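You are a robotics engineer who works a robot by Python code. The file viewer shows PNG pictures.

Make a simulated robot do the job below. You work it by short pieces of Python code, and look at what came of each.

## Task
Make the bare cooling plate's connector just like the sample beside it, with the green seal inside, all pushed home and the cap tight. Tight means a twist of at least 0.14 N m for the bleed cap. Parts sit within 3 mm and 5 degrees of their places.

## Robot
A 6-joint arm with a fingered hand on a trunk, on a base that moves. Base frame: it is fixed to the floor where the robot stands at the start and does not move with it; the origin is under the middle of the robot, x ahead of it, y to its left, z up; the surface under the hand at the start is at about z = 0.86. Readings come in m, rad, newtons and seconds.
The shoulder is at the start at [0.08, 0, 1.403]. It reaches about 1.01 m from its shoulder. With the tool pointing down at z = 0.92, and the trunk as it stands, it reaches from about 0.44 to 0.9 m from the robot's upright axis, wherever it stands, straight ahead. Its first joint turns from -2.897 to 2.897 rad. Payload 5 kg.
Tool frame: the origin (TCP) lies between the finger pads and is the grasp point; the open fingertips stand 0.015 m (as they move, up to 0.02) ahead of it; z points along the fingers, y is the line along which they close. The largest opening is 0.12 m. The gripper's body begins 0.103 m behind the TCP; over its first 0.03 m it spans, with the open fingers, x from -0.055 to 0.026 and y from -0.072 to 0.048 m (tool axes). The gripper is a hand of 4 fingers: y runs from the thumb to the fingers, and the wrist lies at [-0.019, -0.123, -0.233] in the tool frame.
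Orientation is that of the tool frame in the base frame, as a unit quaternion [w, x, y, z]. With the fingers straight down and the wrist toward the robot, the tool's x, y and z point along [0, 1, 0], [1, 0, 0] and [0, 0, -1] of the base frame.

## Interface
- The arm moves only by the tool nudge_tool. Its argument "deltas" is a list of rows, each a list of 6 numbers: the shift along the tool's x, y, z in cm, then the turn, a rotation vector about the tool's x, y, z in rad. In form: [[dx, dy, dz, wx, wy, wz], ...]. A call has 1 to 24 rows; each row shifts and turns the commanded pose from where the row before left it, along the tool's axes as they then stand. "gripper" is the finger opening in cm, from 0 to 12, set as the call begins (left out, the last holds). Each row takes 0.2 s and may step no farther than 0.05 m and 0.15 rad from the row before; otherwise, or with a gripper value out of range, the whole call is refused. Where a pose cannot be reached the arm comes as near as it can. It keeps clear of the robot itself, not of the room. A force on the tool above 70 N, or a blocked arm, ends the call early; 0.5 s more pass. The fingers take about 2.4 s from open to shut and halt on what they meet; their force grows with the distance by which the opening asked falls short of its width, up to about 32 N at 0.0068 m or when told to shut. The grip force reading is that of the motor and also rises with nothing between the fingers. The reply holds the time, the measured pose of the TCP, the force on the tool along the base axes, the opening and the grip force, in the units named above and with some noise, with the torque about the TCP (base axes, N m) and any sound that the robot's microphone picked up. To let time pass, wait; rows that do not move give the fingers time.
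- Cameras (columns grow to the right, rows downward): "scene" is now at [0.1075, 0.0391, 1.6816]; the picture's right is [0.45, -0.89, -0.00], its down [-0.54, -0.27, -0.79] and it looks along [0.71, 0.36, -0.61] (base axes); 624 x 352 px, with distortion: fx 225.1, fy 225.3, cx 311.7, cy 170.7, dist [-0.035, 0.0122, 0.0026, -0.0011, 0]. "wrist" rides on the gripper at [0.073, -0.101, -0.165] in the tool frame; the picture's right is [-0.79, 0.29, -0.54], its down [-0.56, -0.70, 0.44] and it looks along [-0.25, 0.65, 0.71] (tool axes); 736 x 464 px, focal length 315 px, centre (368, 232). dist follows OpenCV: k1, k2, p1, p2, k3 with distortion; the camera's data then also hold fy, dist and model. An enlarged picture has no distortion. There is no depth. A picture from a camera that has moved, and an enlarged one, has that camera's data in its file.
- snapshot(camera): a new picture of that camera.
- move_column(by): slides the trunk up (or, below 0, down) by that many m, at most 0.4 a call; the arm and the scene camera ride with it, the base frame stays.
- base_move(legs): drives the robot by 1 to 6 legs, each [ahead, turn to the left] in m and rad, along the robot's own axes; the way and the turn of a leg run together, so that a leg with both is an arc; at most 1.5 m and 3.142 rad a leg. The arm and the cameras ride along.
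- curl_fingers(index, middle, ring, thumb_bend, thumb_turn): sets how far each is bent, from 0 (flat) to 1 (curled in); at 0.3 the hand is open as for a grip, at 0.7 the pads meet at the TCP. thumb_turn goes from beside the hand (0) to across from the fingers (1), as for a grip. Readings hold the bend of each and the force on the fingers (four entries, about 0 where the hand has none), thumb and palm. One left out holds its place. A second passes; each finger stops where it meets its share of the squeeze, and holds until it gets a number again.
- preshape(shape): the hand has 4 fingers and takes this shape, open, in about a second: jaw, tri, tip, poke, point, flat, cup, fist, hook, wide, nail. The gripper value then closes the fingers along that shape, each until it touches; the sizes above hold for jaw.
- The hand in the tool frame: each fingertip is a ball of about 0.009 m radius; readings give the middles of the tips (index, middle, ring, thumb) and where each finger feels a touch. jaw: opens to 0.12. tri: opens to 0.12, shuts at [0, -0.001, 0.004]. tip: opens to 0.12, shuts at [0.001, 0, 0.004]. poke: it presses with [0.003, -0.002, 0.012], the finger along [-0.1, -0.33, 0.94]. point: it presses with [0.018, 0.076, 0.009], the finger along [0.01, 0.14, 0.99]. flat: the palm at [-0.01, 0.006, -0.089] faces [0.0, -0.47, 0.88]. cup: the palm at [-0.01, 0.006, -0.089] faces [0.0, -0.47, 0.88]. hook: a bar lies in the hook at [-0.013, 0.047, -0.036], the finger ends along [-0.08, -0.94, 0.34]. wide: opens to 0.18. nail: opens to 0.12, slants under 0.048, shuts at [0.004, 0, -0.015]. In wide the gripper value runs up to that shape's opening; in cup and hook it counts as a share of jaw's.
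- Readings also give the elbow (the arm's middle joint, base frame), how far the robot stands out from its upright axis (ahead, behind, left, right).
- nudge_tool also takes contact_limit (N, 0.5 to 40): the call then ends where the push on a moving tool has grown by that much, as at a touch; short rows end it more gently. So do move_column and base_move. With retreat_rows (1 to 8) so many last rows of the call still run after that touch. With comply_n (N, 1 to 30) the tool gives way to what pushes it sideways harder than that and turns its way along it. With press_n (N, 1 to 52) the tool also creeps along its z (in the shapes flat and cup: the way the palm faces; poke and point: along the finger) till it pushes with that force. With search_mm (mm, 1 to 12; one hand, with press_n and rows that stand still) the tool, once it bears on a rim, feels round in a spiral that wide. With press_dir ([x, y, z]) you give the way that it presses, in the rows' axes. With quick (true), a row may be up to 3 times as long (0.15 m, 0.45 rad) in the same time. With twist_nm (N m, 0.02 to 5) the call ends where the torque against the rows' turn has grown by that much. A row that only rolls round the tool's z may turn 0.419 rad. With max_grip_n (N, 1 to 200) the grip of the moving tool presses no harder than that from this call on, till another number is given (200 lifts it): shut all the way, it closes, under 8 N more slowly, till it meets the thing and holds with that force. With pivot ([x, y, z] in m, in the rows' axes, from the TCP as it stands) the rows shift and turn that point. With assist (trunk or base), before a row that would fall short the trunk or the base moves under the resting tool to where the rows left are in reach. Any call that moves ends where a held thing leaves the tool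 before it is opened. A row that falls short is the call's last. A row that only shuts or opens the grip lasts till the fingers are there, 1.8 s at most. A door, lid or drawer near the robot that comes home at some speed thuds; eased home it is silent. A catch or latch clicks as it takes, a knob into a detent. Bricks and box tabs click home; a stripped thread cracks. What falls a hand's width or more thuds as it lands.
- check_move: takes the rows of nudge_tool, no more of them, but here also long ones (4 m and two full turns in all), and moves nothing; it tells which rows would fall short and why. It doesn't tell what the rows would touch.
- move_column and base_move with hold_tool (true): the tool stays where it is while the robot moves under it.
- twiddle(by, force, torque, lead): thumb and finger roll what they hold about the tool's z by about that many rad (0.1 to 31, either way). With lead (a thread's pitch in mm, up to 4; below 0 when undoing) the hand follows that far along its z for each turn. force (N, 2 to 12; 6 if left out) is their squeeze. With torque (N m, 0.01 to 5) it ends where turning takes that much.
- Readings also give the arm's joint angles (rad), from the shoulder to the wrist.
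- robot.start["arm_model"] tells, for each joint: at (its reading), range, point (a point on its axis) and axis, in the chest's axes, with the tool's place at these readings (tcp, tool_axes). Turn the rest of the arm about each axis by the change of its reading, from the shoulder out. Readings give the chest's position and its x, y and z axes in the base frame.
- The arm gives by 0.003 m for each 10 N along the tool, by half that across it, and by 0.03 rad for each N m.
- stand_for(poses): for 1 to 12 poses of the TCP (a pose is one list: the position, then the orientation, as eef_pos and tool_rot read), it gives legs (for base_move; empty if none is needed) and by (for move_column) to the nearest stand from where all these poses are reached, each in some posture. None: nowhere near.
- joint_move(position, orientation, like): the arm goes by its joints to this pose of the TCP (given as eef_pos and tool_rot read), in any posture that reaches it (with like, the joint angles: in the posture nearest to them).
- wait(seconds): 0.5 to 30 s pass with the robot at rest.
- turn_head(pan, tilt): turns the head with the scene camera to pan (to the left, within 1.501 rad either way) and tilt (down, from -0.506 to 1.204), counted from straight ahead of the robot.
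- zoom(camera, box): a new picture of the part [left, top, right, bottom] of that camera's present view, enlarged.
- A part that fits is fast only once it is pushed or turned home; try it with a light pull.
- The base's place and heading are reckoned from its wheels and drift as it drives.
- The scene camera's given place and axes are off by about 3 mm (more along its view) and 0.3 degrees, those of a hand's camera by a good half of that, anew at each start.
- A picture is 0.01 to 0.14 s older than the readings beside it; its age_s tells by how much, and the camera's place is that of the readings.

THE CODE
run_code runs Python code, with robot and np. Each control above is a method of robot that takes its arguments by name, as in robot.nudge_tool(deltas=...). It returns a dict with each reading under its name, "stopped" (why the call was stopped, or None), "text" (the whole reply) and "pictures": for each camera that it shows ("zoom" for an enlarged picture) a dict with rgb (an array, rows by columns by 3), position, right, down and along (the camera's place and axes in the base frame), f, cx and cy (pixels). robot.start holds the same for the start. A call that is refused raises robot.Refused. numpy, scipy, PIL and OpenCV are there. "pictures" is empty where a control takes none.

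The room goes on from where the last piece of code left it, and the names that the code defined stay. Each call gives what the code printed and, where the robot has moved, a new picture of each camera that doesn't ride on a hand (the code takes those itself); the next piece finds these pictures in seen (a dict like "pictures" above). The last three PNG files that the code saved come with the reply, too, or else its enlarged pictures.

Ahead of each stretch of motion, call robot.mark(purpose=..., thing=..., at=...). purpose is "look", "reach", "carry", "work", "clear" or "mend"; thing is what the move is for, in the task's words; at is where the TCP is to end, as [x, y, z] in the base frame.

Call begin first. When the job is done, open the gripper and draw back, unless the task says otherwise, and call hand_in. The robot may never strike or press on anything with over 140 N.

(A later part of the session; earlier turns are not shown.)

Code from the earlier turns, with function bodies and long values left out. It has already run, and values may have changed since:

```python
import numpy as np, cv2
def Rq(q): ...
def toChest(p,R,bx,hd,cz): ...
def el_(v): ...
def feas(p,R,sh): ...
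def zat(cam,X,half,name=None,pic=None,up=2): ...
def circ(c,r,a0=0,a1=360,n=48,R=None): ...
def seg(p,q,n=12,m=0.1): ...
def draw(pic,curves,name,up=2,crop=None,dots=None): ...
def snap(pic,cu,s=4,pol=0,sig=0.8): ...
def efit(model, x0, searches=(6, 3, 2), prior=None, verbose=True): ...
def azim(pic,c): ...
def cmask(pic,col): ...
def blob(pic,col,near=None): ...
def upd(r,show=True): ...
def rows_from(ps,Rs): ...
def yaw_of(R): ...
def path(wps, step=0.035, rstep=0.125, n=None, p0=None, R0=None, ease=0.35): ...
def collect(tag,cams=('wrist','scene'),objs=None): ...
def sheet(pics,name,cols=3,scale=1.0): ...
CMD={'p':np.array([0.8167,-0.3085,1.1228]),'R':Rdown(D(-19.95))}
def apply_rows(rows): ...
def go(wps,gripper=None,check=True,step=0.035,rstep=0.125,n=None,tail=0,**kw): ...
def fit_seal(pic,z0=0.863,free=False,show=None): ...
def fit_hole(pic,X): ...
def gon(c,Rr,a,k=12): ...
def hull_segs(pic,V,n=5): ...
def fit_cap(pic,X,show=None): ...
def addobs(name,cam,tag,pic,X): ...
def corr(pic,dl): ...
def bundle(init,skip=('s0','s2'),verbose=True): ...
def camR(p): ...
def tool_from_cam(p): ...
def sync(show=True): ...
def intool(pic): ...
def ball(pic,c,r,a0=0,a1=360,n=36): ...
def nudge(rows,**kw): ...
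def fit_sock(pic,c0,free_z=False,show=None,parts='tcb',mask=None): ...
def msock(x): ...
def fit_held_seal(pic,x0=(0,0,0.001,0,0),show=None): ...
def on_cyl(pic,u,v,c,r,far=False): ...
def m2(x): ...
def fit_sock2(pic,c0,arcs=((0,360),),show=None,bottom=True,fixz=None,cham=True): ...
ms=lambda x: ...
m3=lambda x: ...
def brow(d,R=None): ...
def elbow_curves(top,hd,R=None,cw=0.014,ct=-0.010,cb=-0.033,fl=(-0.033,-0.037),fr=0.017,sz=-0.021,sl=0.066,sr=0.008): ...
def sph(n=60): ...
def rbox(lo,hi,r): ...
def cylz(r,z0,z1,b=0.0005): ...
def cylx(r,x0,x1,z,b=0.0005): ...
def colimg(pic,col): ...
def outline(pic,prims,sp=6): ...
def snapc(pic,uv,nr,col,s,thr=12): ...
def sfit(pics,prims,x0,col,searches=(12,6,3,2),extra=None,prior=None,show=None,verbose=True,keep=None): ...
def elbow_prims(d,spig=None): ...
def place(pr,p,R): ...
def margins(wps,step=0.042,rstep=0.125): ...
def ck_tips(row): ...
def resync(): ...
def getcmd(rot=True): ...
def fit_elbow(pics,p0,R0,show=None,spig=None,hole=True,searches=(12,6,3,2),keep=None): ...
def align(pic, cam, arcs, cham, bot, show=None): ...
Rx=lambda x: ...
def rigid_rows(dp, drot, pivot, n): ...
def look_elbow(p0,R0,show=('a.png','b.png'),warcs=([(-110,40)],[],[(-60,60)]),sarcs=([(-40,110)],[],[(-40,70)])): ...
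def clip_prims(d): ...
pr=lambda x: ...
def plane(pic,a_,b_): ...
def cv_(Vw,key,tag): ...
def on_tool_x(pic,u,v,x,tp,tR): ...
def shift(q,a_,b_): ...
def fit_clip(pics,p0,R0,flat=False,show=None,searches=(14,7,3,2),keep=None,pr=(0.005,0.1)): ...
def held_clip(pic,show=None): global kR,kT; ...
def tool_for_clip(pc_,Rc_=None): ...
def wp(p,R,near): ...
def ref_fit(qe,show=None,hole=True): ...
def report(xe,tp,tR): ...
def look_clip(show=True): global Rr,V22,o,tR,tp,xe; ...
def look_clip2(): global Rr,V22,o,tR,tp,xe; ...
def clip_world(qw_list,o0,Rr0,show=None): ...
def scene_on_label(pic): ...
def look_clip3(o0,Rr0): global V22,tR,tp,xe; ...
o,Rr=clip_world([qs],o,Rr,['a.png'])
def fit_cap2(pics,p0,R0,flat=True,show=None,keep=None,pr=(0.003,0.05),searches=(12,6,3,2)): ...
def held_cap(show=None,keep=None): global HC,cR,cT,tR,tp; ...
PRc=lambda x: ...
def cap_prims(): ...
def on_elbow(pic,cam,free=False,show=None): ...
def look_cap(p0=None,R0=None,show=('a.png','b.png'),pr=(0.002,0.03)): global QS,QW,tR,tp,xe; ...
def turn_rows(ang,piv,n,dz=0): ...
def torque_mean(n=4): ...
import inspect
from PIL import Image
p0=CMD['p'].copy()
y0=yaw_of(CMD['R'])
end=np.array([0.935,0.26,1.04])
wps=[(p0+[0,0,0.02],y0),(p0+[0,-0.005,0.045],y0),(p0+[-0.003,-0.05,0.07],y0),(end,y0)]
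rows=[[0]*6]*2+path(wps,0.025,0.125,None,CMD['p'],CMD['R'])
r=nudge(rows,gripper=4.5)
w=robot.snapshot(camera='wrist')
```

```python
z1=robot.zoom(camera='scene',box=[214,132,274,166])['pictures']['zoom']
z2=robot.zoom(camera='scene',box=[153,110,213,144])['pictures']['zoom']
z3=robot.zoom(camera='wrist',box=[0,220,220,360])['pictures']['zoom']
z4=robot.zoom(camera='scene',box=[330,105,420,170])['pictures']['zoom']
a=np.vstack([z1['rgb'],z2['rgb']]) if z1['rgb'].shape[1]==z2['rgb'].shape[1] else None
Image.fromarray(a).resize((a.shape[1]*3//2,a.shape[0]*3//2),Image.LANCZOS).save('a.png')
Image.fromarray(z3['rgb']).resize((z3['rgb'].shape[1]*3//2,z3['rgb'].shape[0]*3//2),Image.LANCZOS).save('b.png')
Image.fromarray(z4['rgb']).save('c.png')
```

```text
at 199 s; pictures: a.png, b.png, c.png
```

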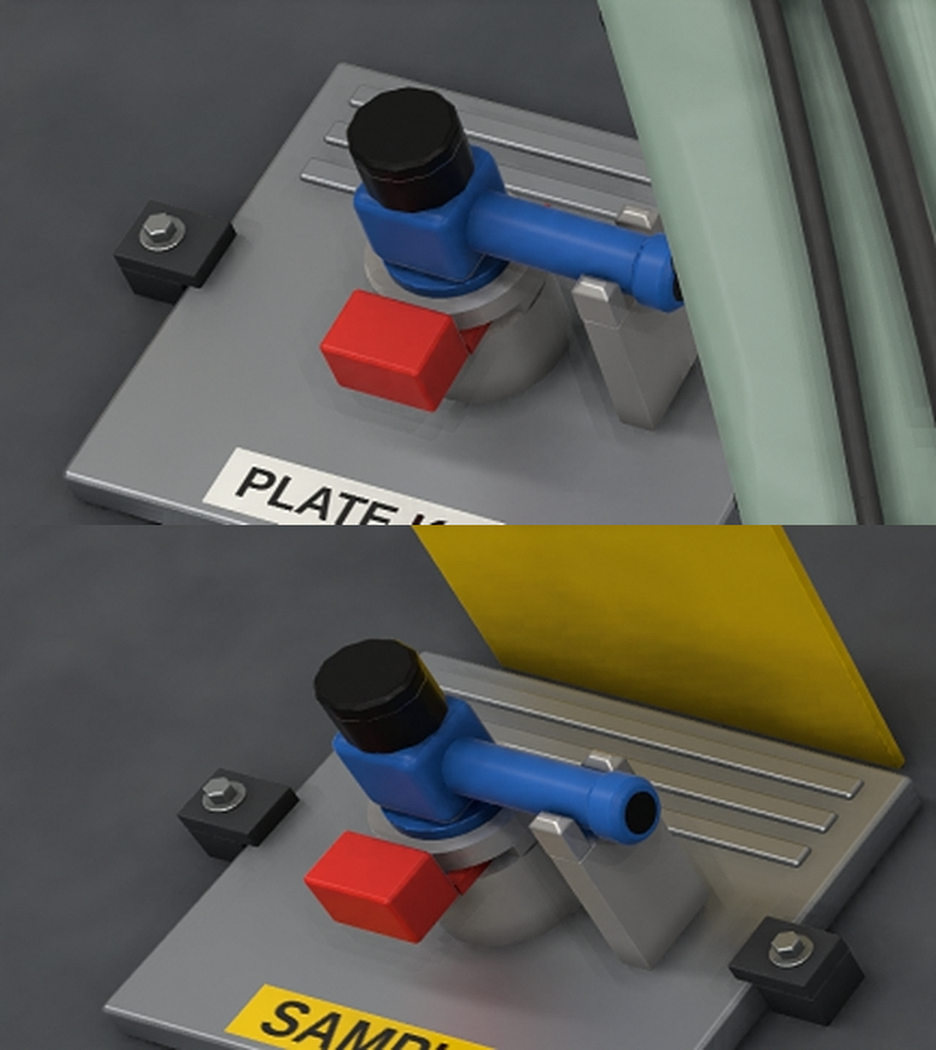

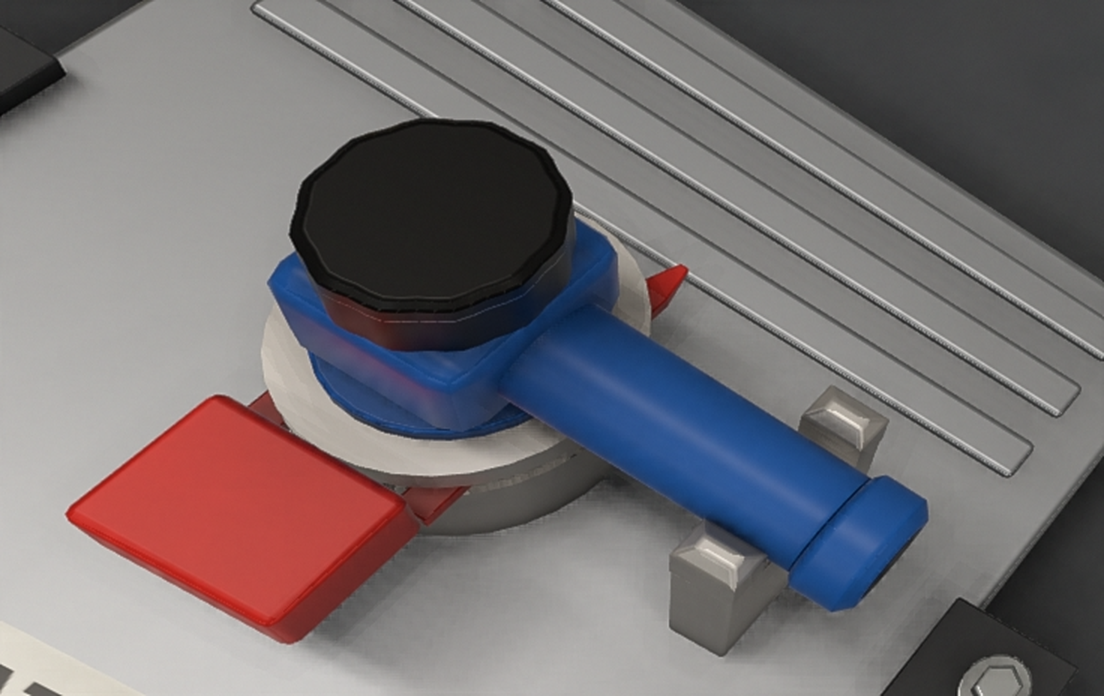

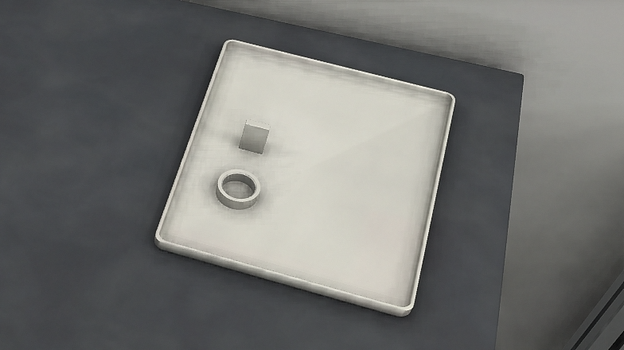

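```python
try:
    qs=align(z1,'scene',[(10,70)],[],[(-10,70)])
    res=clip_world([qs],o,Rr,['a.png'])
    print(res)
except Exception as e:
    import traceback;traceback.print_exc()
```

```text
n 27 med 0.388 rms 0.714
scene shift mm [-0.29 -0.22]
n 50 med 0.115 rms 0.17
clip origin (n,l,z) mm [-22.16   0.02 -12.1 ] yaw,pitch,roll [-0.49 -1.46 -0.2 ]
(array([-0.0222,  0.    , -0.0121]), array([[ 0.9996,  0.0086, -0.0255],
       [-0.0085,  1.    ,  0.0038],
       [ 0.0255, -0.0036,  0.9997]]))
at 199 s; pictures: a.png
```

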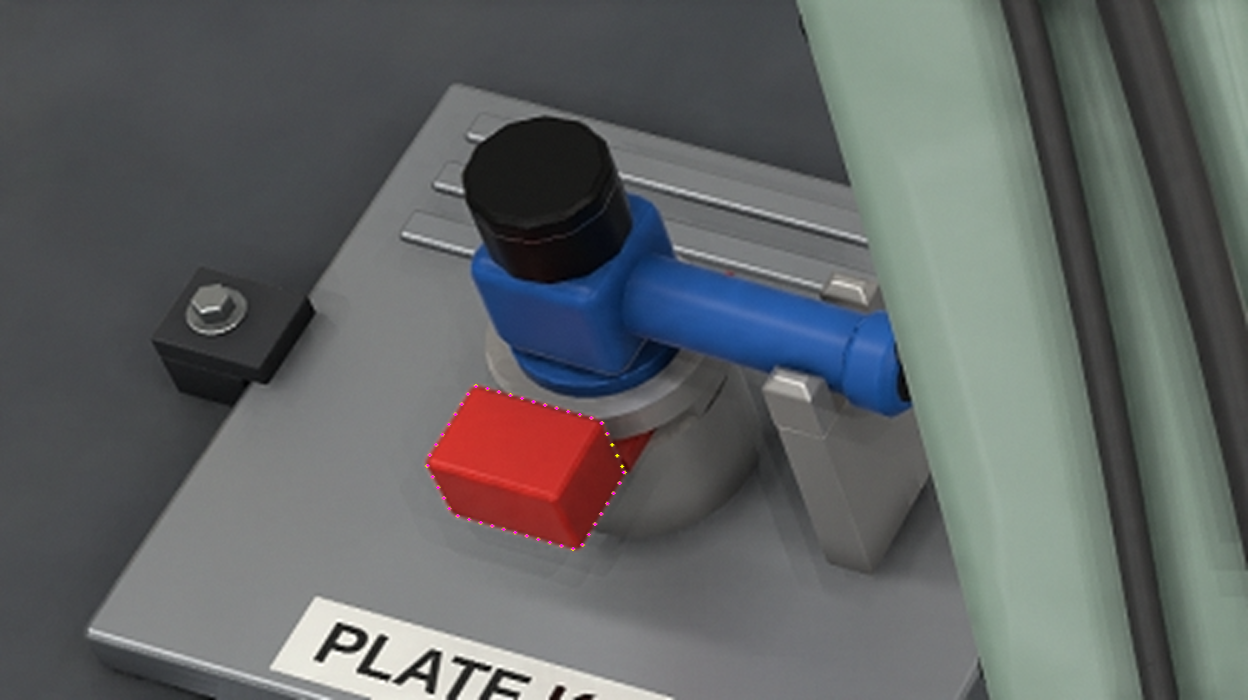

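Request:
hand_in()

```text
Handed in.
```

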